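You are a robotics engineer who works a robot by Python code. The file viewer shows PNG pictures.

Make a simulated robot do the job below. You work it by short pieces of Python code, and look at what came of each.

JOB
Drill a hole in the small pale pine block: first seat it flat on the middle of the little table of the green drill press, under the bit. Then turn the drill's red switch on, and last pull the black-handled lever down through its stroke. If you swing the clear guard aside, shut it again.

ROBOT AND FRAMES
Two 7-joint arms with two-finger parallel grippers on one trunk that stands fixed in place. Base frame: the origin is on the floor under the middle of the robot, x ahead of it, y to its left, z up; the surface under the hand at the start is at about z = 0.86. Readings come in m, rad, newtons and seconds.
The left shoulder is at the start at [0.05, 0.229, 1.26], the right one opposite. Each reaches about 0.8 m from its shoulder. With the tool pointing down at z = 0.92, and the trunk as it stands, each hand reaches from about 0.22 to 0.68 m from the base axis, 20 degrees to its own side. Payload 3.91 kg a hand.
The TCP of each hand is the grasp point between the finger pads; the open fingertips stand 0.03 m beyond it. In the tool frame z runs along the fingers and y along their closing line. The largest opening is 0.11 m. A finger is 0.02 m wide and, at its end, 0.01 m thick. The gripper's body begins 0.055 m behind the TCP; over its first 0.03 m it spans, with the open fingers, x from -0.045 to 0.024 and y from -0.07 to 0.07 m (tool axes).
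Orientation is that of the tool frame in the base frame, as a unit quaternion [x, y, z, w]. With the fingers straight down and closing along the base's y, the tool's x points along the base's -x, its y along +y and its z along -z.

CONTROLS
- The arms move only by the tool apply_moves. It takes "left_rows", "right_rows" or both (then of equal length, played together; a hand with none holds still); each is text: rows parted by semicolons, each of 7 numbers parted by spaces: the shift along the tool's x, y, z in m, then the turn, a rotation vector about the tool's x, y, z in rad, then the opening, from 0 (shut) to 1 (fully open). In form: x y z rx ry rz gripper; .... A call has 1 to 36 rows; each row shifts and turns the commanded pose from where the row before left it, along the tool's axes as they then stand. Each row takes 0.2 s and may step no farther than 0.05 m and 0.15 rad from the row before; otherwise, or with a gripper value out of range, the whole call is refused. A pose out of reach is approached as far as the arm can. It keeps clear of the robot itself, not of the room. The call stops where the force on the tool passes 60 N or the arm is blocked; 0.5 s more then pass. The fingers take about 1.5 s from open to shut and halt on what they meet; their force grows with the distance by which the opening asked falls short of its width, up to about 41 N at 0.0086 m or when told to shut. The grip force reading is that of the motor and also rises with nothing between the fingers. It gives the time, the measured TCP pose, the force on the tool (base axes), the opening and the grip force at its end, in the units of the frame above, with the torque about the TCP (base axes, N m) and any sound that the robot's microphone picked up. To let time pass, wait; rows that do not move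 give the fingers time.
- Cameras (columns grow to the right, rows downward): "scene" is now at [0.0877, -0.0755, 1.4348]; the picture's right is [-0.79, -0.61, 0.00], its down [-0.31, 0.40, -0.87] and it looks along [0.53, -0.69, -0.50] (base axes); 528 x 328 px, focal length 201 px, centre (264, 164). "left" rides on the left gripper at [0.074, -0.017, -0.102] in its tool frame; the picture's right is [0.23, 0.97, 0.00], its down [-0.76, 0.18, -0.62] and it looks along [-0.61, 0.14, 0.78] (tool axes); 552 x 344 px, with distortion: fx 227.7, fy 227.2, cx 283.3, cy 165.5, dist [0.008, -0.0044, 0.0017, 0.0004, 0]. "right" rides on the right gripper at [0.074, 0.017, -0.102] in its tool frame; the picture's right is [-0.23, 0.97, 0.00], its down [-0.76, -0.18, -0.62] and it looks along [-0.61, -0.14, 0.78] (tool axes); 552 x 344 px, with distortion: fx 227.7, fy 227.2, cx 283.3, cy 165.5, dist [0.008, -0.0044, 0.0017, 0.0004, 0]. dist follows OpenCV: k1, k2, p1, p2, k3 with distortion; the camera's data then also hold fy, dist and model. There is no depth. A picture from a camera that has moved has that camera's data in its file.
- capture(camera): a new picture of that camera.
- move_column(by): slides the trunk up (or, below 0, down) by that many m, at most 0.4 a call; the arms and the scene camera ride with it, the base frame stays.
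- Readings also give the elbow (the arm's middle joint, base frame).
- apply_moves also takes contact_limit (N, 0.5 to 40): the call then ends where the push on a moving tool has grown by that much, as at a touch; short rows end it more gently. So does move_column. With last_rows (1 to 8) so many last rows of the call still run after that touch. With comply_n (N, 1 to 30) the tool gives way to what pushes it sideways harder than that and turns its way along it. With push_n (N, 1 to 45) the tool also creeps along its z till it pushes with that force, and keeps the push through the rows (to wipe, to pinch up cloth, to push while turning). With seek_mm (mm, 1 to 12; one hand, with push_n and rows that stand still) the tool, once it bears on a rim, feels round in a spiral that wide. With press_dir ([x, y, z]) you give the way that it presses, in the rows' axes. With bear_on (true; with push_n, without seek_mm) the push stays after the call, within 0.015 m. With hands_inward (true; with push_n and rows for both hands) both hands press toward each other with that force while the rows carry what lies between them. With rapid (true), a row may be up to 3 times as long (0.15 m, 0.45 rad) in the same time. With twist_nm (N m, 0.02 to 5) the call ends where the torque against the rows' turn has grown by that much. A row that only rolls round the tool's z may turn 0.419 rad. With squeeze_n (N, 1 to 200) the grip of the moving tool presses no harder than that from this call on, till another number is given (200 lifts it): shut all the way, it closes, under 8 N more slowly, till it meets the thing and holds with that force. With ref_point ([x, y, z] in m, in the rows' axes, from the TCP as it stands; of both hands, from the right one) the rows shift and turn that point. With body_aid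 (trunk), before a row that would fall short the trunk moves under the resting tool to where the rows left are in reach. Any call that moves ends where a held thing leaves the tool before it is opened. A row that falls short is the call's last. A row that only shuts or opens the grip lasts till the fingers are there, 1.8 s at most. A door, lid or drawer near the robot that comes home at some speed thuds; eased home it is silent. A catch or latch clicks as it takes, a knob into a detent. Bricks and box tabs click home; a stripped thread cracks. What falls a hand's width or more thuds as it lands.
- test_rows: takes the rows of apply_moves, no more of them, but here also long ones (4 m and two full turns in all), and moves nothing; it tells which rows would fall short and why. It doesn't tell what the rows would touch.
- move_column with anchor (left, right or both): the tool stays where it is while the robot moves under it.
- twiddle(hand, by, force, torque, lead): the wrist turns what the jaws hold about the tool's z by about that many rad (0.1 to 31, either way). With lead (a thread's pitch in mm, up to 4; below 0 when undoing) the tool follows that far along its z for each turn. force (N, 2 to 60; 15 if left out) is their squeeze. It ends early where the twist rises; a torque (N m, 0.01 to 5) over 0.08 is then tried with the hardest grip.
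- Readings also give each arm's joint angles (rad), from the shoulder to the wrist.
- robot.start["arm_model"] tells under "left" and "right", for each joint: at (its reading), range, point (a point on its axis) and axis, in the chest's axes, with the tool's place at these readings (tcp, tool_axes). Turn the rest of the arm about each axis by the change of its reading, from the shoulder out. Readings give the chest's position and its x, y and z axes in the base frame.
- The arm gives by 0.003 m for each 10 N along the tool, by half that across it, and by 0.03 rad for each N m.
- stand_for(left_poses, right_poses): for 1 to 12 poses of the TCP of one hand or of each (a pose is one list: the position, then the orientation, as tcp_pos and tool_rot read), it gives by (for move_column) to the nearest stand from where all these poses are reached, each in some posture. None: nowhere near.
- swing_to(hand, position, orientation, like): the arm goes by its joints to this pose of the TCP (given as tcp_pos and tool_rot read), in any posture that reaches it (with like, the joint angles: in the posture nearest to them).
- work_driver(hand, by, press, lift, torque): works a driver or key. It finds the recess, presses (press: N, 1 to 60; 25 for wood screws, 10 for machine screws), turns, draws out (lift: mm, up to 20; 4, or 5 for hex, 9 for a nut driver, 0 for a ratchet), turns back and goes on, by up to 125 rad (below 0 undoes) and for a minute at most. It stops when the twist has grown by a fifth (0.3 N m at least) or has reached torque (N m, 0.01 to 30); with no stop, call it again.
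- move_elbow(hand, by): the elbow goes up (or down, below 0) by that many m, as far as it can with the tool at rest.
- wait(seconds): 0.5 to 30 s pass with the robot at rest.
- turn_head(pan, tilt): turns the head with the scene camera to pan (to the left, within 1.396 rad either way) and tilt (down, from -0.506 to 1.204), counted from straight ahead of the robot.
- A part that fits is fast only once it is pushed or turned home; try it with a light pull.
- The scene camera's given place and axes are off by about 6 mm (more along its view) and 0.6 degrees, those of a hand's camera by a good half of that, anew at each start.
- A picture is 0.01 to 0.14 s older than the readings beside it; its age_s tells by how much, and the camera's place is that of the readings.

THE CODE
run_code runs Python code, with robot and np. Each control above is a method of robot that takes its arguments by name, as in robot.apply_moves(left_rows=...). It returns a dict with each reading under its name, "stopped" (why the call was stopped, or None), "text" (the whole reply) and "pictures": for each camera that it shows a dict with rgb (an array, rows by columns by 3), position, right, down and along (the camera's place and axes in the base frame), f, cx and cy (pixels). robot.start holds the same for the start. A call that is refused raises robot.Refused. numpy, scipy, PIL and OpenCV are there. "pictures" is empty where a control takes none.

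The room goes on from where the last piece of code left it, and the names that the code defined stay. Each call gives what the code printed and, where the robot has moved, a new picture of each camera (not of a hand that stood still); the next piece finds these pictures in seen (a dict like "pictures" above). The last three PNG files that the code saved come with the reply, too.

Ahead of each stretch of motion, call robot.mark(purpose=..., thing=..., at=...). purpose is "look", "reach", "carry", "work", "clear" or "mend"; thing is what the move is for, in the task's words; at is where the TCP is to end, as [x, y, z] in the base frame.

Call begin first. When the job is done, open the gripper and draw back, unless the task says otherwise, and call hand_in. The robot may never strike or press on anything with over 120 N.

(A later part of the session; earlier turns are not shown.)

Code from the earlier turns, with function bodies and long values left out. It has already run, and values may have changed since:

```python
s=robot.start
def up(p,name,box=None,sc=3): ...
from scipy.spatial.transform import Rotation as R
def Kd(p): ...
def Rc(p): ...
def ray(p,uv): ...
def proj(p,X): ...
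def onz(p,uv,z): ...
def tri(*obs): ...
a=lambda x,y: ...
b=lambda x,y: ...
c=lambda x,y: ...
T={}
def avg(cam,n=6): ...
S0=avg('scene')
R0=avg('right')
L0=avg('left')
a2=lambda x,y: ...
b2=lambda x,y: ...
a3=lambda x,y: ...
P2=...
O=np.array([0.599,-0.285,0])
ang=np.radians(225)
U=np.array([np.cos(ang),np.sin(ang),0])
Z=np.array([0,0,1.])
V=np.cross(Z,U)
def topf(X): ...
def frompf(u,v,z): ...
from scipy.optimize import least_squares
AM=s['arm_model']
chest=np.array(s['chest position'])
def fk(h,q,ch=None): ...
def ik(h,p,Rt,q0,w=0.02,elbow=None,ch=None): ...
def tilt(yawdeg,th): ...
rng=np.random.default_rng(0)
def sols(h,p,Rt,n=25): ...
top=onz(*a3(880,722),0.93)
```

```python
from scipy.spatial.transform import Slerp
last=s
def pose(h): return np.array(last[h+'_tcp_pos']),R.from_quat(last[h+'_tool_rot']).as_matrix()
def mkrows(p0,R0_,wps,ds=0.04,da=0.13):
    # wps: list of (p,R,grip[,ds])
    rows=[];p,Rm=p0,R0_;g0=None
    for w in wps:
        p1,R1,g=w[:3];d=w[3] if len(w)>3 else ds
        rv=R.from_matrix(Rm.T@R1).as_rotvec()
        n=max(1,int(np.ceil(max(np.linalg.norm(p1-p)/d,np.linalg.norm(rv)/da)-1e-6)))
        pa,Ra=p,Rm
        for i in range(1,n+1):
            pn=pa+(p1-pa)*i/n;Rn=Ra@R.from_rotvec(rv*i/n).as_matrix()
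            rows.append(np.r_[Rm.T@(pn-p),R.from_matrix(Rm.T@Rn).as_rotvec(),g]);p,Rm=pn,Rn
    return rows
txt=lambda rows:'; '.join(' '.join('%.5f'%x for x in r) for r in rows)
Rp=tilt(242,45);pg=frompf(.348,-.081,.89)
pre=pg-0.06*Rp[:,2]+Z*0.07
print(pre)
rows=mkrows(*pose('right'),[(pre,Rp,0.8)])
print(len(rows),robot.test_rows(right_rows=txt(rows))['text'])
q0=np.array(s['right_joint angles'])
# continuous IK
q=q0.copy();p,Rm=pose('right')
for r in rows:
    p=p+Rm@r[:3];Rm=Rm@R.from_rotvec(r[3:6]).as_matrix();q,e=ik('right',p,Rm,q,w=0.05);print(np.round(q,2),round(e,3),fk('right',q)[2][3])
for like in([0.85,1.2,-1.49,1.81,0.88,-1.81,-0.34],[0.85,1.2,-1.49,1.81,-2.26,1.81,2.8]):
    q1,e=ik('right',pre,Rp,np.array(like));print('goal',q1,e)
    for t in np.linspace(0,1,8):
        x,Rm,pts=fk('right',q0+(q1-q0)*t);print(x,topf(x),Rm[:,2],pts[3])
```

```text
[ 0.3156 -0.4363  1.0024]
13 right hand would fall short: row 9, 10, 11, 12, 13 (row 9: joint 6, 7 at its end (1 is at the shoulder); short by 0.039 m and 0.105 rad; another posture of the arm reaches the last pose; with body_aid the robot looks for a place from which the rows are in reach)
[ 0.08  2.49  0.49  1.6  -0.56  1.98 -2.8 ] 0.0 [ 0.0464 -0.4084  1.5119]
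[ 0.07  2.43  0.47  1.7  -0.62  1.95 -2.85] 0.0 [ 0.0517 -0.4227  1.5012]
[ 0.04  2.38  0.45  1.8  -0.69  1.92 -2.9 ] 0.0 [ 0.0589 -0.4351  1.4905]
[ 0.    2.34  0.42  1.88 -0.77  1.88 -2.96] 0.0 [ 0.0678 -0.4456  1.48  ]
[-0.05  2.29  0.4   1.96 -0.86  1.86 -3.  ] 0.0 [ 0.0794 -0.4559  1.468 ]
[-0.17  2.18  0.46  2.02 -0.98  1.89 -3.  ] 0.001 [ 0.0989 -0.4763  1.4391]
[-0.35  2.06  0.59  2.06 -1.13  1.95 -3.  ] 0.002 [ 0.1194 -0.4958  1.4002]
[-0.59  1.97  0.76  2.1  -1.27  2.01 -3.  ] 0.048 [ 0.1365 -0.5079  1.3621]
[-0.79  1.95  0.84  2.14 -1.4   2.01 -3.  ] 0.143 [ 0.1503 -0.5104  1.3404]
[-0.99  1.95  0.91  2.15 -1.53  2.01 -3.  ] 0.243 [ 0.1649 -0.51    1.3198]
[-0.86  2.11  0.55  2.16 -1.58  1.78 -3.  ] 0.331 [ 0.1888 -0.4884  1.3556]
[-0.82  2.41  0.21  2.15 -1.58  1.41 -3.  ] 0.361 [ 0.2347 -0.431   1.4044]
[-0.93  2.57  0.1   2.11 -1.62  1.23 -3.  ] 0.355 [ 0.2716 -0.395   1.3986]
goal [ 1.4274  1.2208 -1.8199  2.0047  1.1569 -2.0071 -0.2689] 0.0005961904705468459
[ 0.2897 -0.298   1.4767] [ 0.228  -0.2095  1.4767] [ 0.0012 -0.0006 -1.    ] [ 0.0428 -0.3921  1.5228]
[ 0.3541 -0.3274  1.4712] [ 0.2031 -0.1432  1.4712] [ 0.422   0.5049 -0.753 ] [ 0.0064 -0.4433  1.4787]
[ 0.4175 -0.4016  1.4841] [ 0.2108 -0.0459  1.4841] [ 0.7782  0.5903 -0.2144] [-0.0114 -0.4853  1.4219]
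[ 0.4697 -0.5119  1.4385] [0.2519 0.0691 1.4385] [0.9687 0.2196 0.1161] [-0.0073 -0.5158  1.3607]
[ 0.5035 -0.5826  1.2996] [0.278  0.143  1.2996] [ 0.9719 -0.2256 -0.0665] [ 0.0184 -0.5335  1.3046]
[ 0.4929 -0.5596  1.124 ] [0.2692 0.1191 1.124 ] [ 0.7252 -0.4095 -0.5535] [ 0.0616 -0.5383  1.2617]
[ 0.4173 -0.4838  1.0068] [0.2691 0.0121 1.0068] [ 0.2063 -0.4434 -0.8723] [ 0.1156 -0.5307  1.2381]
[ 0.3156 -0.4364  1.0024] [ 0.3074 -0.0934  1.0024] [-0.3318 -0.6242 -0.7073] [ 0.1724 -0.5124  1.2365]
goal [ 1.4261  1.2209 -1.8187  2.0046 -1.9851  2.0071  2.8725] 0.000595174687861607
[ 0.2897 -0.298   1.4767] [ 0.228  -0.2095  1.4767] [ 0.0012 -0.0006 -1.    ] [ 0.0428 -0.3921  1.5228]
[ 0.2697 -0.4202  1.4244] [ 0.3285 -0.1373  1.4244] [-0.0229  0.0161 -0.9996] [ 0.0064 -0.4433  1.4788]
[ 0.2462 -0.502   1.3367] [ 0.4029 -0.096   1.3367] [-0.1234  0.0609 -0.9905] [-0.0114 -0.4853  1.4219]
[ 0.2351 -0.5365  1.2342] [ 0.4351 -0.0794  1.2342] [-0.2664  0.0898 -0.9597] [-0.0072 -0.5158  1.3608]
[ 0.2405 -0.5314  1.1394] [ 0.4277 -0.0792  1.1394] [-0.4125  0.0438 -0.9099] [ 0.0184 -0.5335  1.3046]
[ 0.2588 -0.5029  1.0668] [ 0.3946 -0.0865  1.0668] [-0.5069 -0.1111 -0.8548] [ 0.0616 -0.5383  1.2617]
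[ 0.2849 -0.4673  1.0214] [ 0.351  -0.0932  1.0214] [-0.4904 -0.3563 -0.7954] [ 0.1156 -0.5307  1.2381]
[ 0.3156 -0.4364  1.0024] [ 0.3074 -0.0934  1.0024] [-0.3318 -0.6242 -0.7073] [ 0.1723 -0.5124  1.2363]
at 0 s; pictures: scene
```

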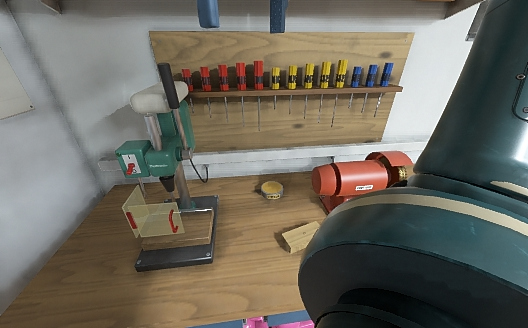

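```python
def scan(h,p,Rt,q0,js=np.arange(-2.4,0.7,0.3),ch=None):
    rg=np.array(AM[h]['range'])
    for j3 in js:
        def f(q):
            x,Rm,pts=fk(h,q,ch)
            return np.r_[(x-p)*10,R.from_matrix(Rm@Rt.T).as_rotvec()*2,0.002*(q-q0),q[2]-j3]
        r=least_squares(f,np.array(q0,float));q=r.x
        print(np.round(q,2),'err %.3f'%np.linalg.norm(r.fun[:6]),np.round(fk(h,q,ch)[2][3],2),'m %.2f'%np.min(np.minimum(q-rg[:,0],rg[:,1]-q)))
qf=np.array([0.85,1.2,-1.49,1.81,-2.26,1.81,2.8])
for th in(45,40):
  for dz in(0,0.07):
    print(th,dz);scan('right',pg+Z*dz,tilt(242,th),qf,np.arange(-2.4,-0.8,0.3))
pm=frompf(0.31,-0.06,1.07)
for yaw,th in((-45,45),(-20,45),(0,50)):
    print('mid',yaw,th);scan('right',pm,tilt(yaw,th),np.array([0.9,1.1,-1.3,2.1,-1.6,1.5,1.2]),np.arange(-2.1,-0.5,0.3))
```

```text
45 0
[ 1.57  1.08 -2.4   1.81 -2.    1.54  2.97] err 0.000 [ 0.21 -0.49  1.24] m 0.03
[ 1.34  1.16 -2.1   1.81 -2.1   1.65  2.92] err 0.000 [ 0.18 -0.5   1.22] m 0.09
[ 1.11  1.19 -1.8   1.81 -2.18  1.74  2.86] err 0.000 [ 0.17 -0.51  1.2 ] m 0.14
[ 0.86  1.2  -1.5   1.81 -2.26  1.81  2.8 ] err 0.000 [ 0.15 -0.51  1.18] m 0.20
[ 0.62  1.18 -1.2   1.81 -2.35  1.88  2.74] err 0.000 [ 0.13 -0.51  1.15] m 0.13
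[ 0.39  1.13 -0.9   1.81 -2.46  1.96  2.65] err 0.000 [ 0.12 -0.5   1.13] m 0.05
45 0.07
[ 1.78  1.21 -2.4   1.96 -1.98  1.72  2.9 ] err 0.000 [ 0.17 -0.51  1.27] m 0.11
[ 1.54  1.27 -2.1   1.96 -2.05  1.81  2.85] err 0.000 [ 0.16 -0.52  1.25] m 0.15
[ 1.28  1.3  -1.8   1.96 -2.11  1.88  2.81] err 0.000 [ 0.15 -0.52  1.23] m 0.13
[ 1.02  1.31 -1.5   1.96 -2.17  1.94  2.77] err 0.000 [ 0.14 -0.52  1.21] m 0.07
[ 0.76  1.29 -1.2   1.96 -2.24  2.    2.72] err 0.000 [ 0.13 -0.52  1.19] m 0.01
[ 0.51  1.25 -0.9   1.96 -2.32  2.07  2.66] err 0.000 [ 0.12 -0.52  1.17] m -0.06
40 0
[ 1.6   1.14 -2.4   1.84 -2.01  1.48  2.94] err 0.000 [ 0.19 -0.5   1.25] m 0.06
[ 1.37  1.21 -2.1   1.84 -2.09  1.58  2.89] err 0.000 [ 0.17 -0.51  1.22] m 0.12
[ 1.13  1.24 -1.8   1.84 -2.16  1.66  2.84] err 0.000 [ 0.15 -0.52  1.2 ] m 0.16
[ 0.88  1.25 -1.5   1.84 -2.22  1.73  2.79] err 0.000 [ 0.14 -0.52  1.19] m 0.21
[ 0.63  1.23 -1.2   1.84 -2.3   1.79  2.74] err 0.000 [ 0.13 -0.51  1.17] m 0.22
[ 0.39  1.18 -0.9   1.84 -2.39  1.86  2.66] err 0.000 [ 0.11 -0.51  1.14] m 0.15
40 0.07
[ 1.82  1.27 -2.4   1.99 -1.98  1.67  2.85] err 0.000 [ 0.15 -0.52  1.27] m 0.15
[ 1.57  1.33 -2.1   1.99 -2.04  1.75  2.81] err 0.000 [ 0.14 -0.52  1.25] m 0.19
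[ 1.31  1.35 -1.8   1.99 -2.09  1.81  2.78] err 0.000 [ 0.13 -0.53  1.23] m 0.20
[ 1.04  1.36 -1.5   1.99 -2.13  1.86  2.75] err 0.000 [ 0.12 -0.53  1.22] m 0.15
[ 0.77  1.34 -1.2   1.99 -2.18  1.91  2.71] err 0.000 [ 0.12 -0.53  1.2 ] m 0.10
[ 0.52  1.31 -0.9   1.99 -2.25  1.97  2.67] err 0.000 [ 0.11 -0.52  1.18] m 0.04
mid -45 45
[ 1.9   1.84 -2.1   2.45 -2.57  1.43  1.52] err 0.000 [-0.01 -0.53  1.23] m 0.06
[ 1.55  1.8  -1.8   2.45 -2.56  1.37  1.6 ] err 0.000 [-0.   -0.53  1.26] m 0.06
[ 1.21  1.8  -1.5   2.45 -2.55  1.33  1.67] err 0.000 [ 0.   -0.53  1.28] m 0.06
[ 0.87  1.81 -1.2   2.45 -2.54  1.28  1.74] err 0.000 [ 0.01 -0.53  1.3 ] m 0.06
[ 0.52  1.87 -0.9   2.45 -2.54  1.22  1.84] err 0.000 [ 0.02 -0.53  1.33] m 0.06
[-0.65  3.   -0.6   2.45 -3.19  0.69  3.51] err 0.000 [ 0.25 -0.28  1.49] m -0.51
mid -20 45
[ 2.01  2.11 -2.1   2.42 -2.38  1.06  0.84] err 0.000 [-0.08 -0.5   1.19] m 0.10
[ 1.56  2.02 -1.8   2.42 -2.42  0.9   1.04] err 0.000 [-0.07 -0.52  1.26] m 0.10
[ 1.15  2.01 -1.5   2.42 -2.48  0.78  1.23] err 0.000 [-0.05 -0.52  1.31] m 0.10
[ 0.72  2.05 -1.2   2.42 -2.6   0.67  1.48] err 0.000 [-0.03 -0.51  1.36] m 0.10
[ 0.22  2.21 -0.9   2.42 -2.91  0.55  1.98] err 0.000 [ 0.02 -0.49  1.43] m -0.04
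[-0.32  2.57 -0.71  2.42 -3.49  0.62  2.92] err 0.069 [ 0.14 -0.41  1.5 ] m -0.62
mid 0 50
[ 2.09  2.27 -2.1   2.31 -2.    0.84  0.15] err 0.000 [-0.11 -0.48  1.16] m 0.20
[ 1.51  2.13 -1.8   2.31 -2.07  0.5   0.42] err 0.000 [-0.1  -0.5   1.26] m 0.20
[ 1.01  2.11 -1.5   2.31 -2.34  0.29  0.83] err 0.000 [-0.07 -0.5   1.33] m 0.20
[ 0.5   2.17 -1.2   2.31 -3.44  0.2   2.07] err 0.000 [-0.02 -0.49  1.4 ] m -0.58
[-0.44  2.59 -0.9   2.31 -4.28  0.84  3.33] err 0.002 [ 0.17 -0.4   1.49] m -1.41
[-0.43  2.58 -0.85  2.32 -4.18  0.78  3.26] err 0.120 [ 0.17 -0.41  1.48] m -1.32
at 0 s; pictures: none, as the robot has not moved
```

```python
TH=42
qpre,e=ik('right',pg+Z*0.07,tilt(242,TH),np.array([1.2,1.33,-1.7,1.98,-2.1,1.85,2.78]));print(qpre,e)
keys=['blkmark','bk0','bk2','fenceR','tableFR','fenceL','chuckTip','hub']
for t in np.linspace(0.3,1,15):
    q=q0+(qpre-q0)*t;x,Rm,pts=fk('right',q)
    cam=dict(R0);cam['position']=x+Rm@[0.074,0.017,-0.102]
    cam['right']=Rm@[-0.2283,0.9736,0];cam['down']=Rm@[-0.7619,-0.1789,-0.6225];cam['along']=Rm@[-0.6061,-0.1419,0.7827]
    print('%.2f'%t,topf(x),Rm[:,2],'yaw %.0f'%np.degrees(np.arctan2(Rm[1,0],Rm[0,0])),{k:tuple(int(v) for v in proj(cam,T[k])[0]) for k in keys})
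```

```text
[ 1.2059  1.3348 -1.6983  1.9766 -2.1154  1.8554  2.782 ] 2.9315961401506067e-06
0.30 [ 0.4034 -0.0811  1.3305] [-0.1239 -0.0089 -0.9923] yaw 60 {'blkmark': (309, 8), 'bk0': (304, 48), 'bk2': (320, -47), 'fenceR': (447, -304), 'tableFR': (343, -320), 'fenceL': (-81025, 299192), 'chuckTip': (-93392, 401898), 'hub': (-33275544341, 84949302590)}
0.35 [ 0.4218 -0.0719  1.2957] [-0.1701 -0.0063 -0.9854] yaw 42 {'blkmark': (301, -18), 'bk0': (307, 28), 'bk2': (295, -87), 'fenceR': (218, 821), 'tableFR': (241, -249), 'fenceL': (-100458, -13642586), 'chuckTip': (-179853, -2584312), 'hub': (448, -4070)}
0.40 [ 0.4356 -0.0655  1.26  ] [-0.2192 -0.0066 -0.9757] yaw 26 {'blkmark': (280, -39), 'bk0': (302, 9), 'bk2': (251, -116), 'fenceR': (4481, 26913), 'tableFR': (288, 181), 'fenceL': (-22121, -71772), 'chuckTip': (-12143, -29612), 'hub': (423, 558)}
0.45 [ 0.445  -0.0616  1.2241] [-0.2693 -0.0119 -0.963 ] yaw 10 {'blkmark': (249, -48), 'bk0': (288, -2), 'bk2': (195, -120), 'fenceR': (139602, 301845), 'tableFR': (416, 363), 'fenceL': (-19463, -28417), 'chuckTip': (-11994, -13572), 'hub': (623, 536)}
0.50 [ 0.45   -0.0597  1.1888] [-0.3186 -0.024  -0.9476] yaw -5 {'blkmark': (216, -39), 'bk0': (269, -5), 'bk2': (141, -94), 'fenceR': (325297, 373205), 'tableFR': (159, 65), 'fenceL': (-96504, -76624), 'chuckTip': (-66513, -38020), 'hub': (698, 367)}
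0.55 [ 0.451  -0.0596  1.1548] [-0.365  -0.0448 -0.9299] yaw -21 {'blkmark': (188, -13), 'bk0': (251, 3), 'bk2': (101, -43), 'fenceR': (76573, 49639), 'tableFR': (-129, -25), 'fenceL': (-8571930, -3539397), 'chuckTip': (-4426514, -986024), 'hub': (344, 177)}
0.60 [ 0.4484 -0.0607  1.1225] [-0.4063 -0.0752 -0.9106] yaw -35 {'blkmark': (173, 23), 'bk0': (239, 20), 'bk2': (85, 20), 'fenceR': (10345, 3399), 'tableFR': (-209, 77), 'fenceL': (72290418, 9587073), 'chuckTip': (950991884, -54282527), 'hub': (-1887, 588)}
0.65 [ 0.4425 -0.0627  1.0926] [-0.4403 -0.1159 -0.8904] yaw -48 {'blkmark': (172, 61), 'bk0': (235, 41), 'bk2': (89, 81), 'fenceR': (1447, 246), 'tableFR': (-176, 200), 'fenceL': (137472, -14725), 'chuckTip': (648922, -207183), 'hub': (-8253, 4230)}
0.70 [ 0.4339 -0.0654  1.0651] [-0.4646 -0.1667 -0.8697] yaw -58 {'blkmark': (182, 95), 'bk0': (239, 59), 'bk2': (108, 132), 'fenceR': (78, 205), 'tableFR': (-111, 297), 'fenceL': (10856, -3428), 'chuckTip': (83783, -49492), 'hub': (-11078, 8977)}
0.75 [ 0.423  -0.0684  1.0404] [-0.4772 -0.2267 -0.8491] yaw -67 {'blkmark': (199, 119), 'bk0': (249, 71), 'bk2': (135, 170), 'fenceR': (-145, 334), 'tableFR': (-42, 368), 'fenceL': (2302, -1002), 'chuckTip': (47768, -42697), 'hub': (-4691, 5631)}
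0.80 [ 0.4103 -0.0714  1.0186] [-0.4761 -0.2944 -0.8287] yaw -75 {'blkmark': (220, 133), 'bk0': (262, 75), 'bk2': (165, 195), 'fenceR': (-149, 430), 'tableFR': (21, 422), 'fenceL': (789, -255), 'chuckTip': (71570, -89083), 'hub': (-711, 1578)}
0.85 [ 0.396  -0.0743  0.9997] [-0.4598 -0.3675 -0.8084] yaw -83 {'blkmark': (240, 136), 'bk0': (276, 71), 'bk2': (194, 208), 'fenceR': (-105, 487), 'tableFR': (79, 461), 'fenceL': (355, 91), 'chuckTip': (224433, -364144), 'hub': (262, 207)}
0.90 [ 0.3807 -0.0769  0.9836] [-0.4275 -0.4434 -0.7878] yaw -92 {'blkmark': (259, 130), 'bk0': (288, 59), 'bk2': (221, 210), 'fenceR': (-48, 513), 'tableFR': (132, 488), 'fenceL': (173, 336), 'chuckTip': (875932, -1723524), 'hub': (444, -95)}
0.95 [ 0.3646 -0.0792  0.9705] [-0.3788 -0.5189 -0.7663] yaw -104 {'blkmark': (274, 116), 'bk0': (296, 39), 'bk2': (244, 203), 'fenceR': (12, 509), 'tableFR': (179, 501), 'fenceL': (91, 532), 'chuckTip': (932753, -2067697), 'hub': (429, -53)}
1.00 [ 0.348 -0.081  0.96 ] [-0.3141 -0.5908 -0.7431] yaw -118 {'blkmark': (285, 96), 'bk0': (300, 14), 'bk2': (262, 189), 'fenceR': (75, 481), 'tableFR': (223, 498), 'fenceL': (89, 635), 'chuckTip': (105594, -249221), 'hub': (-273, 950)}
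at 0 s; pictures: none, as the robot has not moved
```

```python
def camat(x,Rm,h='right'):
    sg=1 if h=='right' else -1
    cam=dict(R0);cam['position']=x+Rm@[0.074,0.017*sg,-0.102]
    cam['right']=Rm@[-0.2283*sg,0.9736,0];cam['down']=Rm@[-0.7619,-0.1789*sg,-0.6225];cam['along']=Rm@[-0.6061,-0.1419*sg,0.7827];return cam
pm=frompf(0.28,-0.07,1.07);Rmid=tilt(-55,38)
qm,e=ik('right',pm,Rmid,np.array([1.0,1.7,-1.3,2.3,-2.2,1.5,1.5]));print(qm,e,fk('right',qm)[2][3])
print({k:tuple(int(v) for v in proj(camat(pm,Rmid),T[k])[0]) for k in keys})
for t in np.linspace(0,1,9):
    x,Rm,pts=fk('right',q0+(qm-q0)*t);print(topf(x),Rm[:,2],pts[3],topf(pts[5]))
```

```text
[ 1.0654  1.5918 -1.2352  2.387  -2.3367  1.591   1.7988] 0.0001290296315540203 [ 0.0639 -0.5382  1.2589]
{'blkmark': (395, 121), 'bk0': (457, 102), 'bk2': (330, 137), 'fenceR': (130, 123), 'tableFR': (168, 200), 'fenceL': (12, 176), 'chuckTip': (-79, 200), 'hub': (273, 170)}
[ 0.228  -0.2095  1.4767] [ 0.0012 -0.0006 -1.    ] [ 0.0428 -0.3921  1.5228] [ 0.228  -0.2098  1.6667]
[ 0.2921 -0.1485  1.4342] [ 0.0158 -0.0945 -0.9954] [ 0.0177 -0.4254  1.4967] [ 0.2816 -0.1633  1.6233]
[ 0.3507 -0.1036  1.3788] [-0.016  -0.181  -0.9834] [-0.0007 -0.4555  1.4644] [ 0.3243 -0.1257  1.5656]
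[ 0.3937 -0.0733  1.3147] [-0.0624 -0.2604 -0.9635] [-0.0111 -0.4816  1.4277] [ 0.3503 -0.0999  1.4978]
[ 0.4149 -0.0545  1.2483] [-0.091  -0.3395 -0.9362] [-0.0126 -0.5031  1.3888] [ 0.357  -0.0879  1.4262]
[ 0.4118 -0.0444  1.1859] [-0.0737 -0.4201 -0.9045] [-0.0051 -0.5197  1.3503] [ 0.3455 -0.091   1.3578]
[ 0.3854 -0.0424  1.1331] [ 0.0077 -0.4909 -0.8712] [ 0.0109 -0.531   1.3144] [ 0.3204 -0.1094  1.2986]
[ 0.3392 -0.0499  1.0936] [ 0.1558 -0.5284 -0.8346] [ 0.0344 -0.5372  1.2834] [ 0.2892 -0.1418  1.2522]
[ 0.28 -0.07  1.07] [ 0.3531 -0.5043 -0.788 ] [ 0.0639 -0.5382  1.2589] [ 0.2597 -0.1852  1.2197]
at 0 s; pictures: none, as the robot has not moved
```

```python
def show(r):
    global last
    last={**last,**r};print(r['text'])
robot.mark(purpose='reach',thing='small pale pine block',at=[float(v) for v in pg])
r=robot.swing_to(hand='right',position=pm.tolist(),orientation=R.from_matrix(Rmid).as_quat().tolist(),like=qm.tolist());show(r)
R1=avg('right');S1=avg('scene')
up(R1,'a.png',None,2.5);up(R1,'b.png',(0,60,240,280),5);up(R1,'c.png',(300,50,500,200),6)
```

```text
time_s: 5.6
left_tcp_pos: [0.2876, -0.008, 1.4766]
left_tool_rot: [0.001, 1.0, 0.001, 0.0]
left_ft_force: [-0.4, 0.2, 1.0]
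left_ft_torque: [0.0, 0.0, -0.02]
left_gripper_width: 0.1098
left_grip_force: 0.1
left_joint angles: [2.588, 0.12, -1.534, 1.194, -0.613, 2.009, -1.819]
left_elbow: [0.2134, 0.2438, 1.5253]
right_tcp_pos: [0.3512, -0.4333, 1.07]
right_tool_rot: [0.84, -0.435, 0.286, 0.15]
right_ft_force: [-0.8, 0.2, 0.4]
right_ft_torque: [-0.01, 0.01, 0.0]
right_gripper_width: 0.1099
right_grip_force: 0.0
right_joint angles: [0.918, 1.588, -1.091, 2.388, -2.335, 1.59, 1.799]
right_elbow: [0.0665, -0.5382, 1.2593]
trunk travel left (down, up): [-0.48, 0.023]
chest position: [-0.0001, 0.0012, 1.2597]
chest axes: [[1.0, 0.0, 0.0], [0.0, 1.0, 0.0], [0.0, 0.0, 1.0]]
head pan, tilt: [-0.913, 0.524]
at 6 s; pictures: scene, right, a.png, b.png, c.png
```

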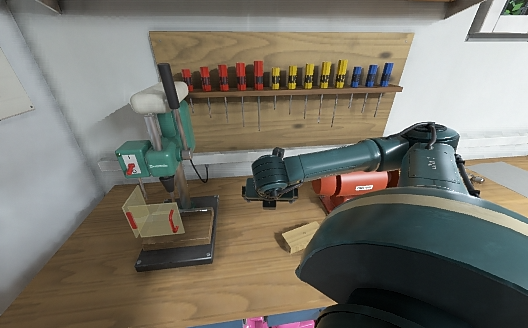

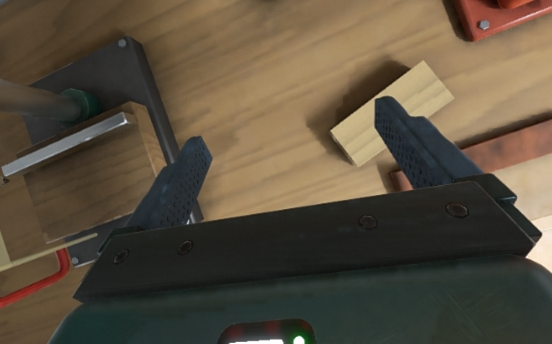

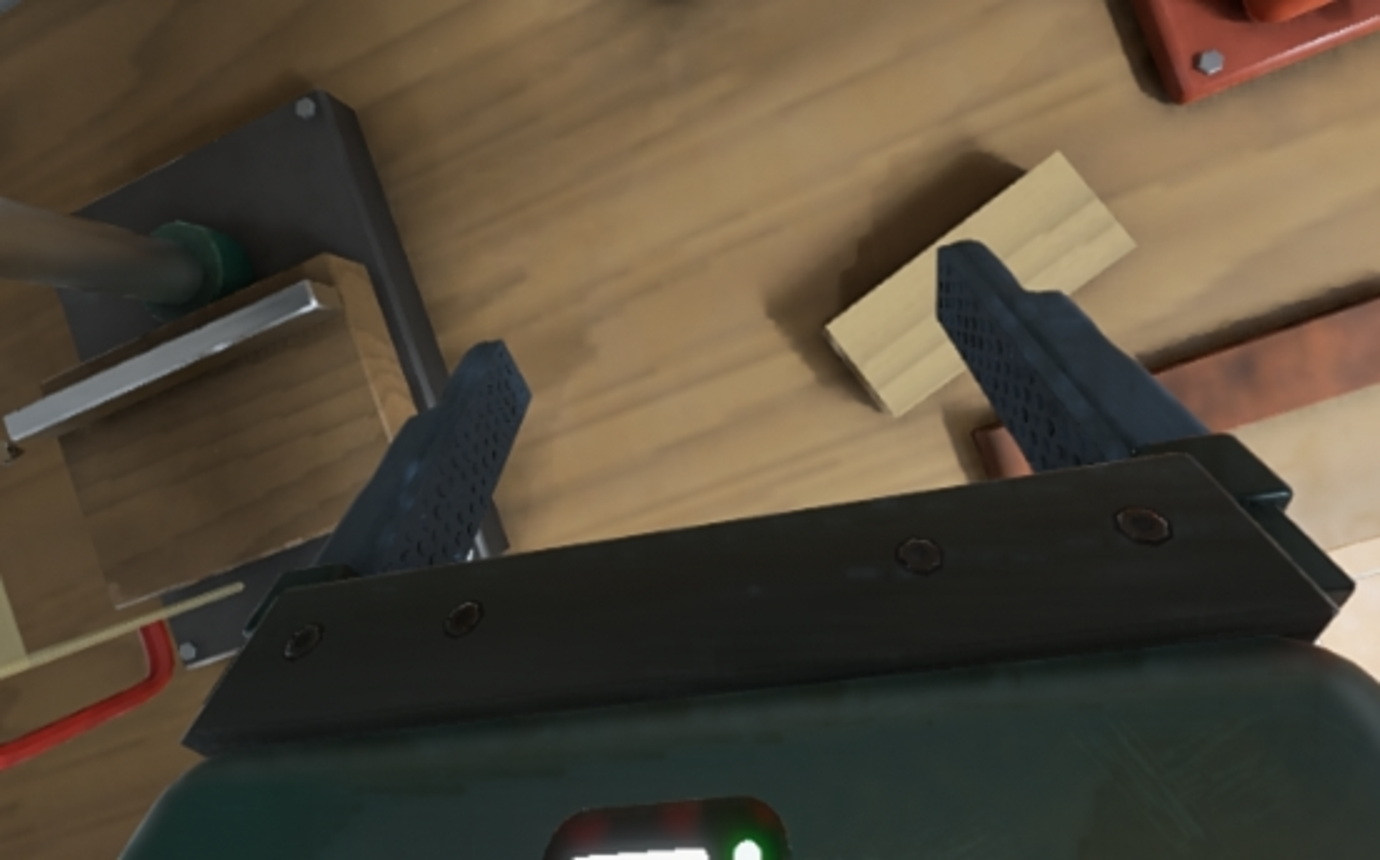

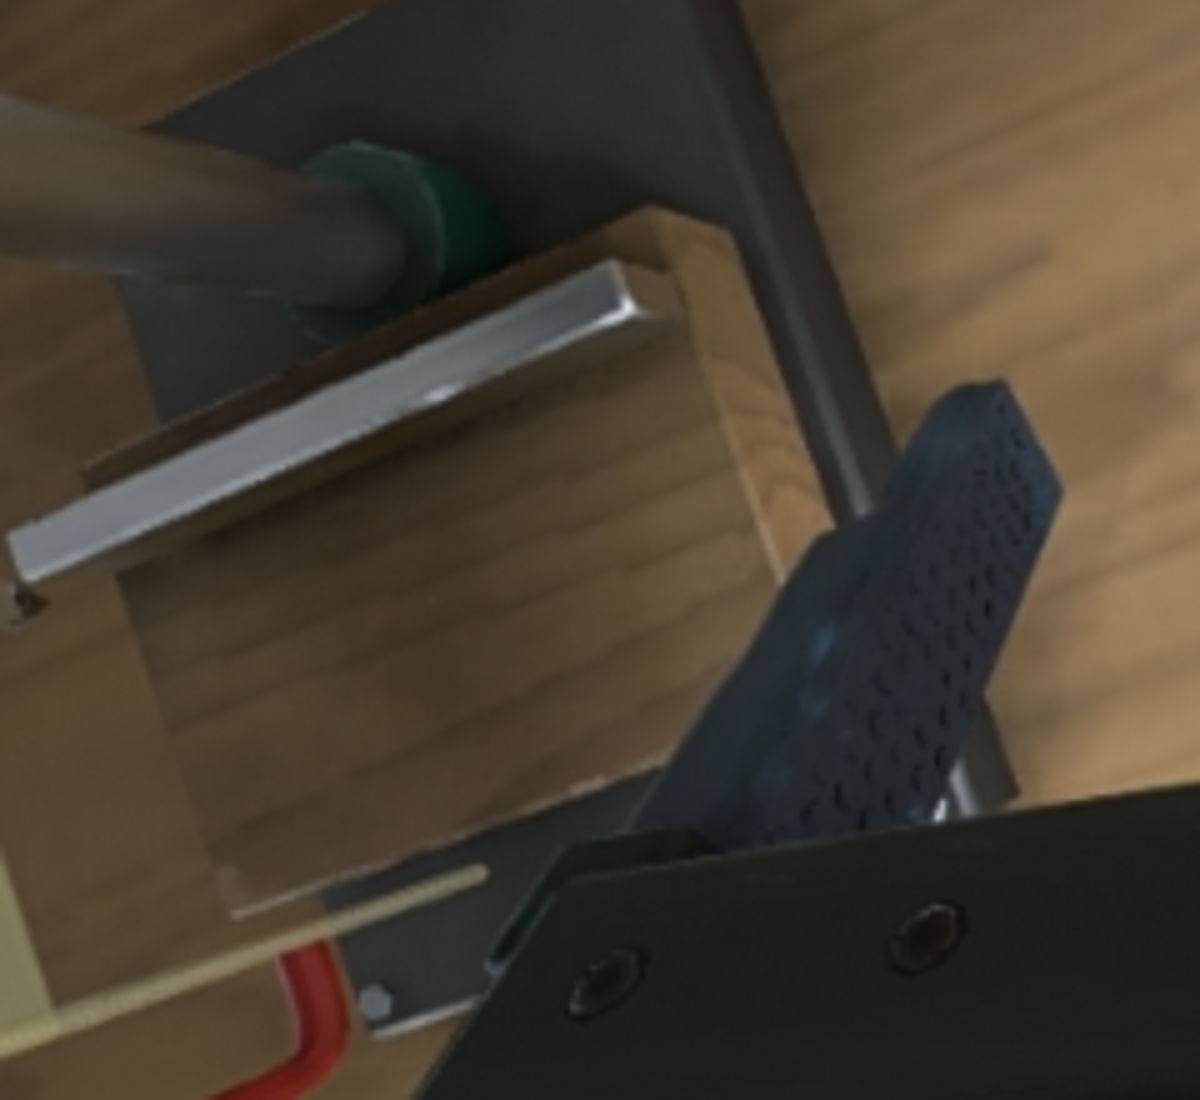

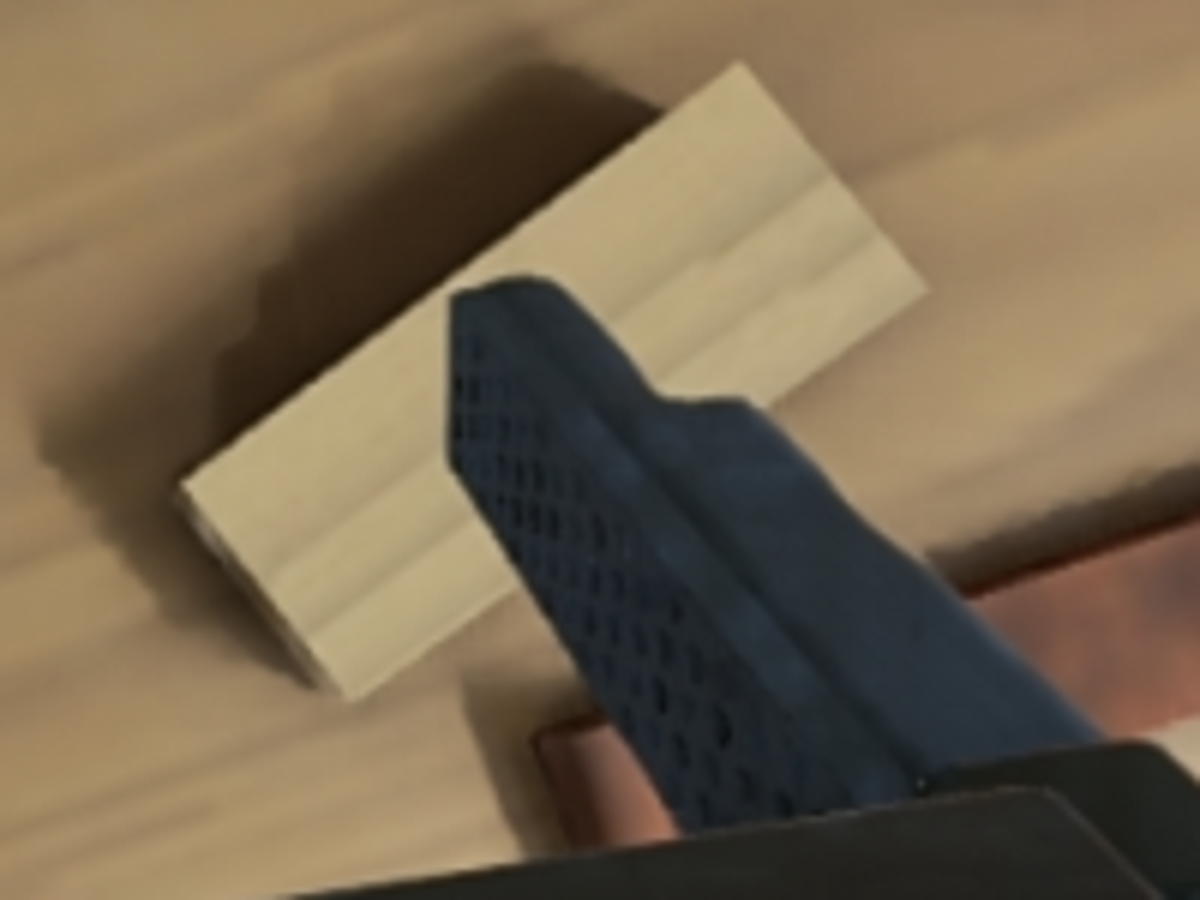

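```python
S0['cam']='scene';R0['cam']='right';L0['cam']='left';R1['cam']='right';S1['cam']='scene'
d0=lambda x,y:(R1,np.array([x/2.5,y/2.5]))
d1=lambda x,y:(R1,np.array([x/5,60+y/5]))
d2=lambda x,y:(R1,np.array([300+x/6,50+y/6]))
OBS={
'screwFR':[a3(882,1118),b(765,431),c(714,273)],
'screwFL':[a3(260,1186),b(1008,587),c(895,481),d1(375,1002)],
'screwBR':[a3(951,599),b(547,749),c(483,458),d0(305,107)],
'tableFR':[a3(893,968),b(728,503),c(668,312)],
'tableFL':[a3(283,1025),d1(232,916)],
'tableBR':[b(612,672),d1(652,207)],
'fenceRF':[a3(920,720),b(640,648),d1(636,316)],
'fenceLF':[b(885,778),d1(26,584)],
'tin':[a(910,684),b(207,620),c(138,203)],
'switchtip':[a3(172,385),b(998,905)],
'switchbase':[a3(192,315),b(980,938)],
'guardTR':[a3(597,652),b(860,670)],
'guardBR':[a3(675,922),b(833,567),d1(487,872)],
'guardsideTF':[a(160,790),b(1052,775),c(805,625)],
'guardsideBF':[a(235,940),b(1003,672),c(848,537)],
'hub':[a(500,518),b(690,905)],
'leverTop':[a(368,72),c(55,960)],
'leverGripBot':[a(424,288),c(255,775)],
'bLB':[a2(192,686),b2(1122,284),d2(181,484)],
'bRB':[a2(397,606),b2(857,210),d2(740,61)],
'bRF':[b2(853,88),d2(930,290)],
'bLF':[a2(245,765),b2(1133,162),d2(350,703)],
'mark':[a2(326,679),b2(993,187)],
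'chuckTip':[a3(548,550),b(812,775)],
'bitTip':[b(806,732),d1(42,604)],
'grScrew':[b2(697,140),d0(1210,62)],
'brown':[b2(1075,62),d2(535,737)],
'labL':[a2(636,410),b2(428,122)],'labR':[a2(737,402),b2(260,36)],
}
CI={'scene':0,'right':1,'left':2};CORR=np.zeros((3,6))
def cor(p,C=None):
    C=CORR if C is None else C;c_=C[CI[p['cam']]];M=Rc(p);q=dict(p)
    q['position']=p['position']+M@c_[:3];M=M@R.from_rotvec(c_[3:]).as_matrix()
    q['right'],q['down'],q['along']=M.T;return q
def bundle(verbose=True):
    global CORR
    names=list(OBS);X0=np.array([tri(*OBS[k])[0] for k in names])
    sig=np.array([[.005,.005,.008,.008,.008,.008],[.003]*3+[.005]*3,[.003]*3+[.005]*3])
    views={}
    for i,k in enumerate(names):
        for p,uv in OBS[k]: views.setdefault(id(p),[p,[],[]]);views[id(p)][1].append(i);views[id(p)][2].append(uv)
    def f(x):
        C=x[:18].reshape(3,6);X=x[18:].reshape(-1,3);r=[(C/sig).ravel()]
        for p,ii,uv in views.values(): r.append(((proj(cor(p,C),X[ii])-np.array(uv))/0.6).ravel())
        return np.concatenate(r)
    r=least_squares(f,np.r_[np.zeros(18),X0.ravel()],loss='soft_l1',f_scale=1.5,x_scale=0.003)
    CORR=r.x[:18].reshape(3,6);print(CORR)
    for k,X in zip(names,r.x[18:].reshape(-1,3)):
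        T[k]=X
        if verbose: print(k,X,topf(X),[round(float(np.linalg.norm(proj(cor(p),X)[0]-uv)),1) for p,uv in OBS[k]])
bundle()
```

```text
[[-0.0071  0.0022  0.0061 -0.0021 -0.0015  0.0009]
 [-0.0009 -0.0011  0.001  -0.0053  0.0009  0.0003]
 [ 0.0008  0.0005 -0.0032 -0.0009 -0.004  -0.0034]]
screwFR [ 0.4663 -0.278   0.8914] [ 0.0888 -0.0988  0.8914] [0.4, 0.1, 0.3]
screwFL [ 0.6065 -0.1394  0.8896] [-0.1083 -0.0977  0.8896] [0.5, 0.1, 0.4, 0.0]
screwBR [ 0.6649 -0.4753  0.8875] [0.088  0.1811 0.8875] [0.5, 0.4, 0.4, 0.3]
tableFR [ 0.4964 -0.3078  0.9112] [ 0.0887 -0.0564  0.9112] [0.6, 0.3, 0.9]
tableFL [ 0.6347 -0.1668  0.9169] [-0.1088 -0.0583  0.9169] [0.3, 0.1]
tableBR [ 0.5926 -0.4055  0.9158] [0.0897 0.0807 0.9158] [0.6, 0.2]
fenceRF [ 0.5677 -0.3811  0.9355] [0.0901 0.0458 0.9355] [0.8, 0.6, 0.1]
fenceLF [ 0.7095 -0.2396  0.9359] [-0.1103  0.046   0.9359] [0.1, 0.0]
tin [ 0.5075 -0.665   0.8932] [0.3334 0.204  0.8932] [0.5, 0.6, 0.2]
switchtip [ 0.6369 -0.2066  1.1512] [-0.0823 -0.0286  1.1512] [0.0, 0.0]
switchbase [ 0.6427 -0.2192  1.1664] [-0.0775 -0.0156  1.1664] [0.0, 0.0]
guardTR [ 0.5285 -0.2542  1.0772] [ 0.028  -0.0716  1.0772] [0.4, 0.4]
guardBR [ 0.5269 -0.2543  0.9633] [ 0.0292 -0.0727  0.9633] [0.2, 0.3, 0.1]
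guardsideTF [ 0.6226 -0.1598  1.0748] [-0.1052 -0.0718  1.0748] [0.5, 0.4, 1.1]
guardsideBF [ 0.6241 -0.1609  0.9589] [-0.1055 -0.07    0.9589] [0.4, 0.5, 0.2]
hub [ 0.5934 -0.358   1.1588] [0.0556 0.0477 1.1588] [0.4, 0.4]
leverTop [ 0.5706 -0.3284  1.3975] [0.0508 0.0106 1.3975] [0.1, 0.1]
leverGripBot [ 0.5818 -0.3364  1.2988] [0.0485 0.0242 1.2988] [0.6, 0.3]
bLB [ 0.3348 -0.4801  0.8847] [ 0.3248 -0.0488  0.8847] [0.2, 0.6, 0.2]
bRB [ 0.2684 -0.6044  0.8868] [ 0.4596 -0.008   0.8868] [0.1, 0.2, 0.1]
bRF [ 0.2171 -0.5737  0.8922] [ 0.4742 -0.0659  0.8922] [0.1, 0.0]
bLF [ 0.2817 -0.4513  0.8876] [ 0.3419 -0.1068  0.8876] [0.4, 0.7, 0.2]
mark [ 0.2745 -0.5255  0.891 ] [ 0.3995 -0.0594  0.891 ] [0.2, 0.1]
chuckTip [ 0.6074 -0.2852  1.0567] [-0.0058  0.0061  1.0567] [1.3, 1.0]
bitTip [ 0.6138 -0.2859  0.9987] [-0.0098  0.0112  0.9987] [0.4, 0.1]
grScrew [ 0.2197 -0.675   0.8756] [0.544  0.0076 0.8756] [0.4, 0.1]
brown [ 0.2348 -0.464   0.857 ] [ 0.3841 -0.131   0.857 ] [2.1, 0.5]
labL [ 0.1863 -0.7055  1.0108] [0.5892 0.0055 1.0108] [0.0, 0.0]
labR [ 0.1437 -0.752   1.0082] [0.6521 0.0083 1.0082] [0.4, 0.1]
at 6 s; pictures: none, as the robot has not moved
```

```python
bc=np.mean([onz(cor(R1),OBS[k][-1][1],0.888) for k in('bLB','bRB','bRF','bLF')],0);print(bc)
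dB=np.array([np.cos(np.radians(242)),np.sin(np.radians(242)),0])
pg=bc-0.055*dB;pg[2]=0.894;Rp=tilt(242,TH)
rows=mkrows(*pose('right'),[(pg+Z*0.055,Rp,0.77)],da=0.11)
t=robot.test_rows(right_rows=txt(rows))['text'];print(len(rows),t)
```

```text
[ 0.2751 -0.5277  0.888 ]
11 every row is in reach
at 6 s; pictures: scene
```

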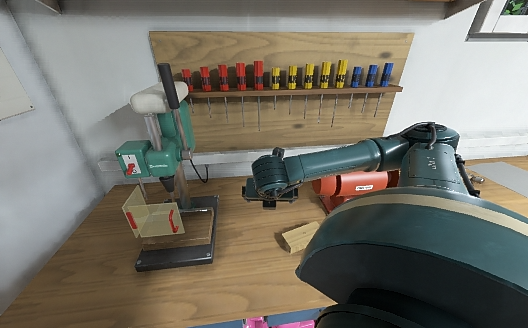

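```python
robot.mark(purpose='reach',thing='small pale pine block',at=pg.tolist())
r=robot.apply_moves(right_rows=txt(rows));show(r)
def snap(c):
    p=avg(c);p['cam']=c;return p
R2=snap('right');S2=snap('scene')
up(R2,'a.png',(140,0,440,240),4);up(S2,'b.png',(220,130,380,280),7)
```

```text
time_s: 8.2
left_tcp_pos: [0.2876, -0.0081, 1.4766]
left_tool_rot: [0.001, 1.0, 0.001, 0.0]
left_ft_force: [0.2, 0.2, 0.0]
left_ft_torque: [-0.01, 0.0, 0.02]
left_gripper_width: 0.1098
left_grip_force: 0.3
left_joint angles: [2.59, 0.119, -1.534, 1.189, -0.613, 2.011, -1.819]
left_elbow: [0.2126, 0.2484, 1.5244]
right_tcp_pos: [0.3018, -0.48, 0.9477]
right_tool_rot: [-0.479, 0.801, -0.189, -0.304]
right_ft_force: [-0.4, 0.4, -0.6]
right_ft_torque: [0.03, -0.02, 0.0]
right_gripper_width: 0.0851
right_grip_force: 0.0
right_joint angles: [0.813, 1.309, -1.272, 1.934, -2.217, 1.902, 2.719]
right_elbow: [0.1268, -0.5213, 1.1949]
right joints allow a turn about the tool's z of: [0.349, -5.76]
trunk travel left (down, up): [-0.48, 0.023]
chest position: [-0.0, 0.0011, 1.2589]
chest axes: [[1.0, 0.0, -0.0001], [0.0, 1.0, 0.0001], [0.0001, -0.0001, 1.0]]
head pan, tilt: [-0.913, 0.524]
at 8 s; pictures: scene, right, a.png, b.png
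```

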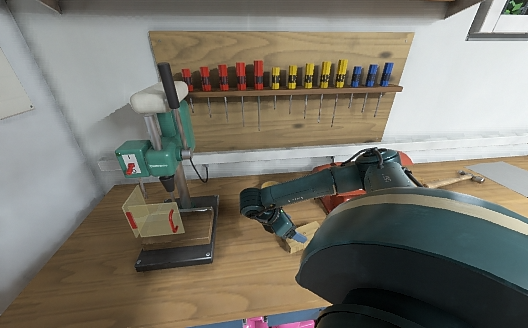

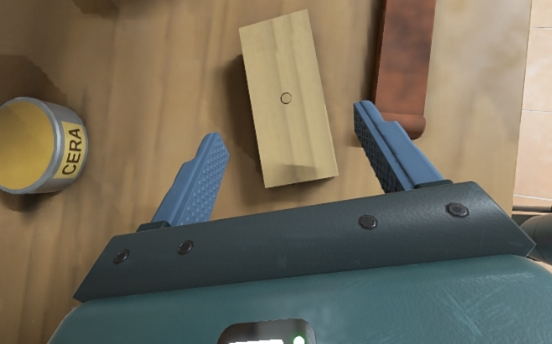

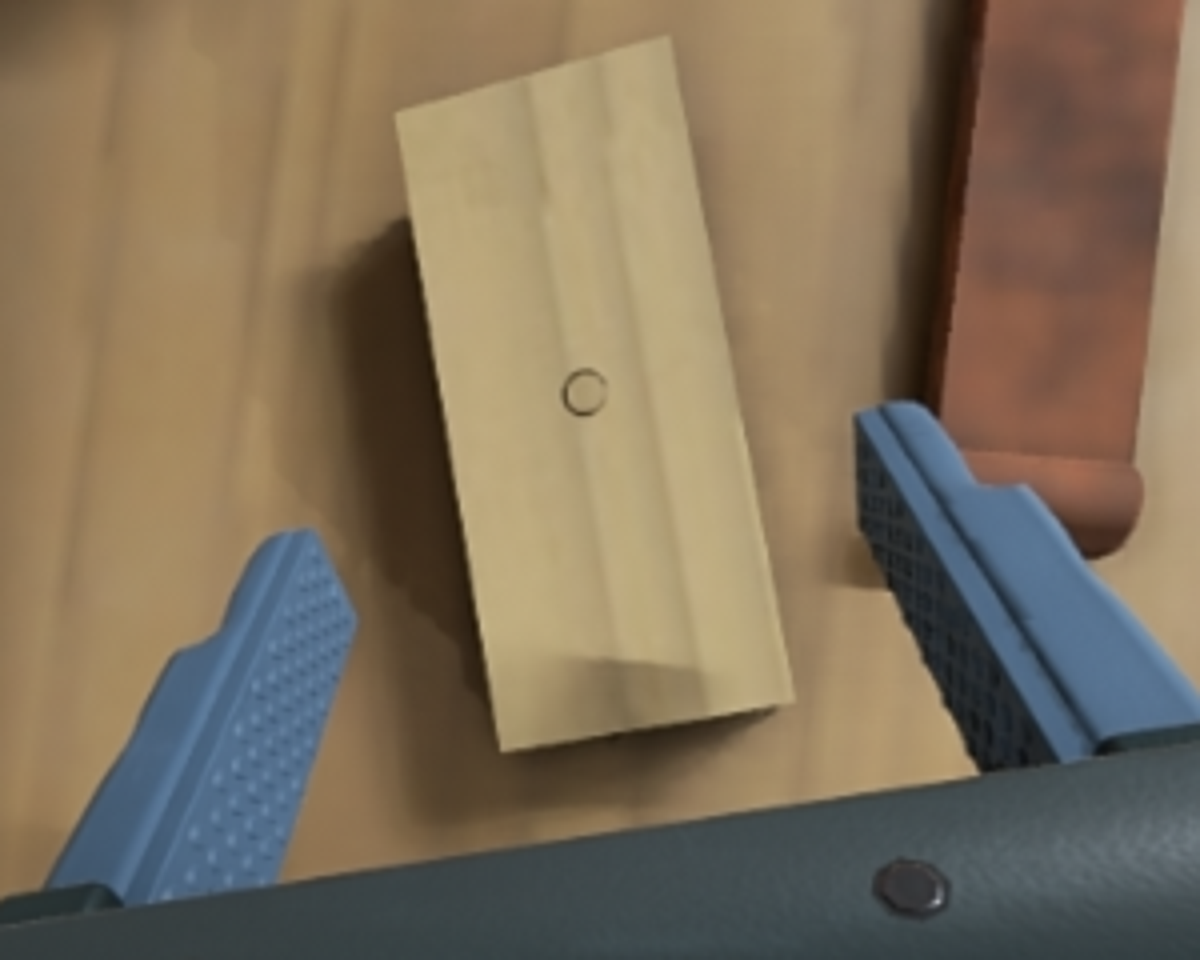

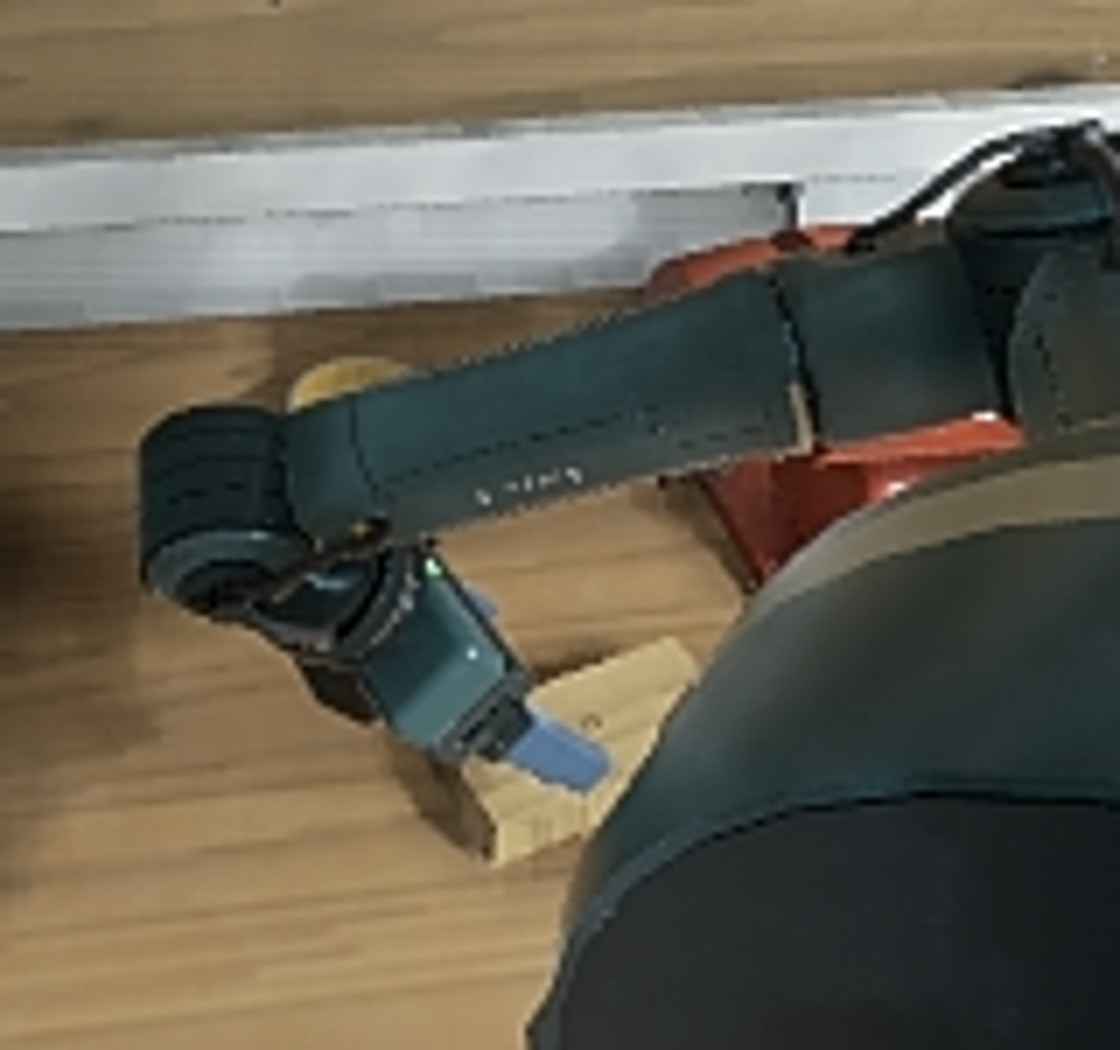

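```python
e1=lambda x,y:(R2,np.array([140+x/4,y/4]))
OBS['bLB'].append(e1(501,752));OBS['bRB'].append(e1(395,114));OBS['bRF'].append(e1(668,36));OBS['bLF'].append(e1(796,702));OBS['mark'].append(e1(585,392))
OBS.pop('brown')
OBS['benchknot']=[a(1250,1200)] if False else None;OBS.pop('benchknot')
OBS['baseFRbot']=[a3(921,1200),b(762,397),c(730,243)]
bundle()
pt,Rt=pose('right')
for k in('bLB','bRB','bRF','bLF','mark'):
    d=T[k]-pt;print(k,d@dB,d@Rp[:,1],d[2])
print('width',np.linalg.norm(T['bLB']-T['bLF']),np.linalg.norm(T['bRB']-T['bRF']),'len',np.linalg.norm(T['bLB']-T['bRB']))
d=T['bRB']+T['bRF']-T['bLB']-T['bLF'];print(np.degrees(np.arctan2(d[1],d[0]))%360)
for sy in(-1,1):
  for sx in(1,-1): print((proj(cor(R2),pt+Rt@[0.01*sx,0.0425*sy,0.03])[0]-[140,0])*4)
for z in(0.855,0.86,0.865,T['bLF'][2]): print(z,(proj(cor(S0),[*T['bLF'][:2],z])[0]-[250,120])*6)
print(R.from_matrix(Rp.T@Rt).as_rotvec())
```

```text
[[-0.0071  0.0024  0.0061 -0.0014 -0.0009  0.0009]
 [-0.0007 -0.0008  0.0008 -0.0044  0.0004 -0.0015]
 [ 0.0007  0.0002 -0.003  -0.0009 -0.0046 -0.0033]]
screwFR [ 0.4659 -0.2783  0.8917] [ 0.0894 -0.0989  0.8917] [0.4, 0.2, 0.3]
screwFL [ 0.6053 -0.1397  0.8905] [-0.1072 -0.0982  0.8905] [0.5, 0.2, 0.3, 0.0]
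screwBR [ 0.6634 -0.4747  0.8894] [0.0886 0.1796 0.8894] [0.6, 0.5, 0.4, 0.4]
tableFR [ 0.4959 -0.3081  0.9115] [ 0.0892 -0.0566  0.9115] [0.7, 0.2, 0.9]
tableFL [ 0.6333 -0.1672  0.918 ] [-0.1076 -0.059   0.918 ] [0.4, 0.1]
tableBR [ 0.5908 -0.4053  0.918 ] [0.0908 0.0793 0.918 ] [0.6, 0.2]
fenceRF [ 0.5665 -0.381   0.9369] [0.0909 0.0449 0.9369] [0.8, 0.6, 0.1]
fenceLF [ 0.7075 -0.2398  0.9374] [-0.1087  0.0448  0.9374] [0.1, 0.0]
tin [ 0.5074 -0.6656  0.893 ] [0.3339 0.2043 0.893 ] [0.6, 0.6, 0.2]
switchtip [ 0.6356 -0.2066  1.1518] [-0.0813 -0.0295  1.1518] [0.0, 0.0]
switchbase [ 0.6414 -0.2192  1.167 ] [-0.0765 -0.0165  1.167 ] [0.0, 0.0]
guardTR [ 0.5277 -0.2543  1.0777] [ 0.0287 -0.0721  1.0777] [0.4, 0.4]
guardBR [ 0.526  -0.2545  0.9642] [ 0.03   -0.0732  0.9642] [0.2, 0.2, 0.1]
guardsideTF [ 0.6215 -0.1601  1.0754] [-0.1043 -0.0724  1.0754] [0.5, 0.5, 1.1]
guardsideBF [ 0.6231 -0.1612  0.9597] [-0.1046 -0.0705  0.9597] [0.4, 0.5, 0.2]
hub [ 0.5926 -0.3579  1.1594] [0.0561 0.047  1.1594] [0.4, 0.4]
leverTop [ 0.5698 -0.3282  1.3976] [0.0511 0.0099 1.3976] [0.1, 0.1]
leverGripBot [ 0.5811 -0.3363  1.299 ] [0.049  0.0236 1.299 ] [0.6, 0.3]
bLB [ 0.3349 -0.4802  0.8856] [ 0.3248 -0.0487  0.8856] [0.3, 0.3, 0.2, 0.1]
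bRB [ 0.2685 -0.605   0.8865] [ 0.46   -0.0074  0.8865] [0.1, 0.3, 0.1, 0.1]
bRF [ 0.2163 -0.5752  0.8894] [ 0.4758 -0.0654  0.8894] [0.4, 0.2, 0.2]
bLF [ 0.2813 -0.4517  0.8874] [ 0.3425 -0.1068  0.8874] [0.6, 0.6, 0.4, 0.2]
mark [ 0.2749 -0.5278  0.8888] [ 0.4009 -0.0575  0.8888] [0.3, 0.4, 0.1]
chuckTip [ 0.6062 -0.2853  1.0575] [-0.0049  0.0053  1.0575] [1.3, 1.1]
bitTip [ 0.6124 -0.286   0.9997] [-0.0088  0.0102  0.9997] [0.4, 0.1]
grScrew [ 0.2193 -0.677   0.8737] [0.5456 0.0087 0.8737] [0.3, 0.1]
labL [ 0.1861 -0.7072  1.0102] [0.5905 0.0066 1.0102] [0.1, 0.0]
labR [ 0.1435 -0.7541  1.0074] [0.6538 0.0096 1.0074] [0.3, 0.1]
baseFRbot [ 0.4536 -0.2774  0.8603] [ 0.0975 -0.1082  0.8603] [0.3, 0.7, 0.4]
bLB -0.015349170236060116 -0.02933047026066094 -0.06209159865630576
bRB 0.12604972759708688 -0.029294004577471718 -0.061168634602743466
bRF 0.12419290293200541 0.03082243436379088 -0.05827007087880032
bLF -0.015368266847138302 0.03143449267353733 -0.06034904859367651
mark 0.05487369602843776 0.001328939859100519 -0.05894659346791831
width 0.06078994625590496 0.06021491260873146 len 0.14140191477069525
242.11737960615915
[312.2777 522.9475]
[357.391  618.9454]
[838.9667 411.4928]
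[844.7742 524.2513]
0.855 [242.8152 807.6565]
0.86 [243.4245 801.649 ]
0.865 [244.0385 795.5944]
0.8873509514063235 [246.8434 767.9382]
[ 0.0087 -0.0006  0.0076]
at 8 s; pictures: none, as the robot has not moved
```

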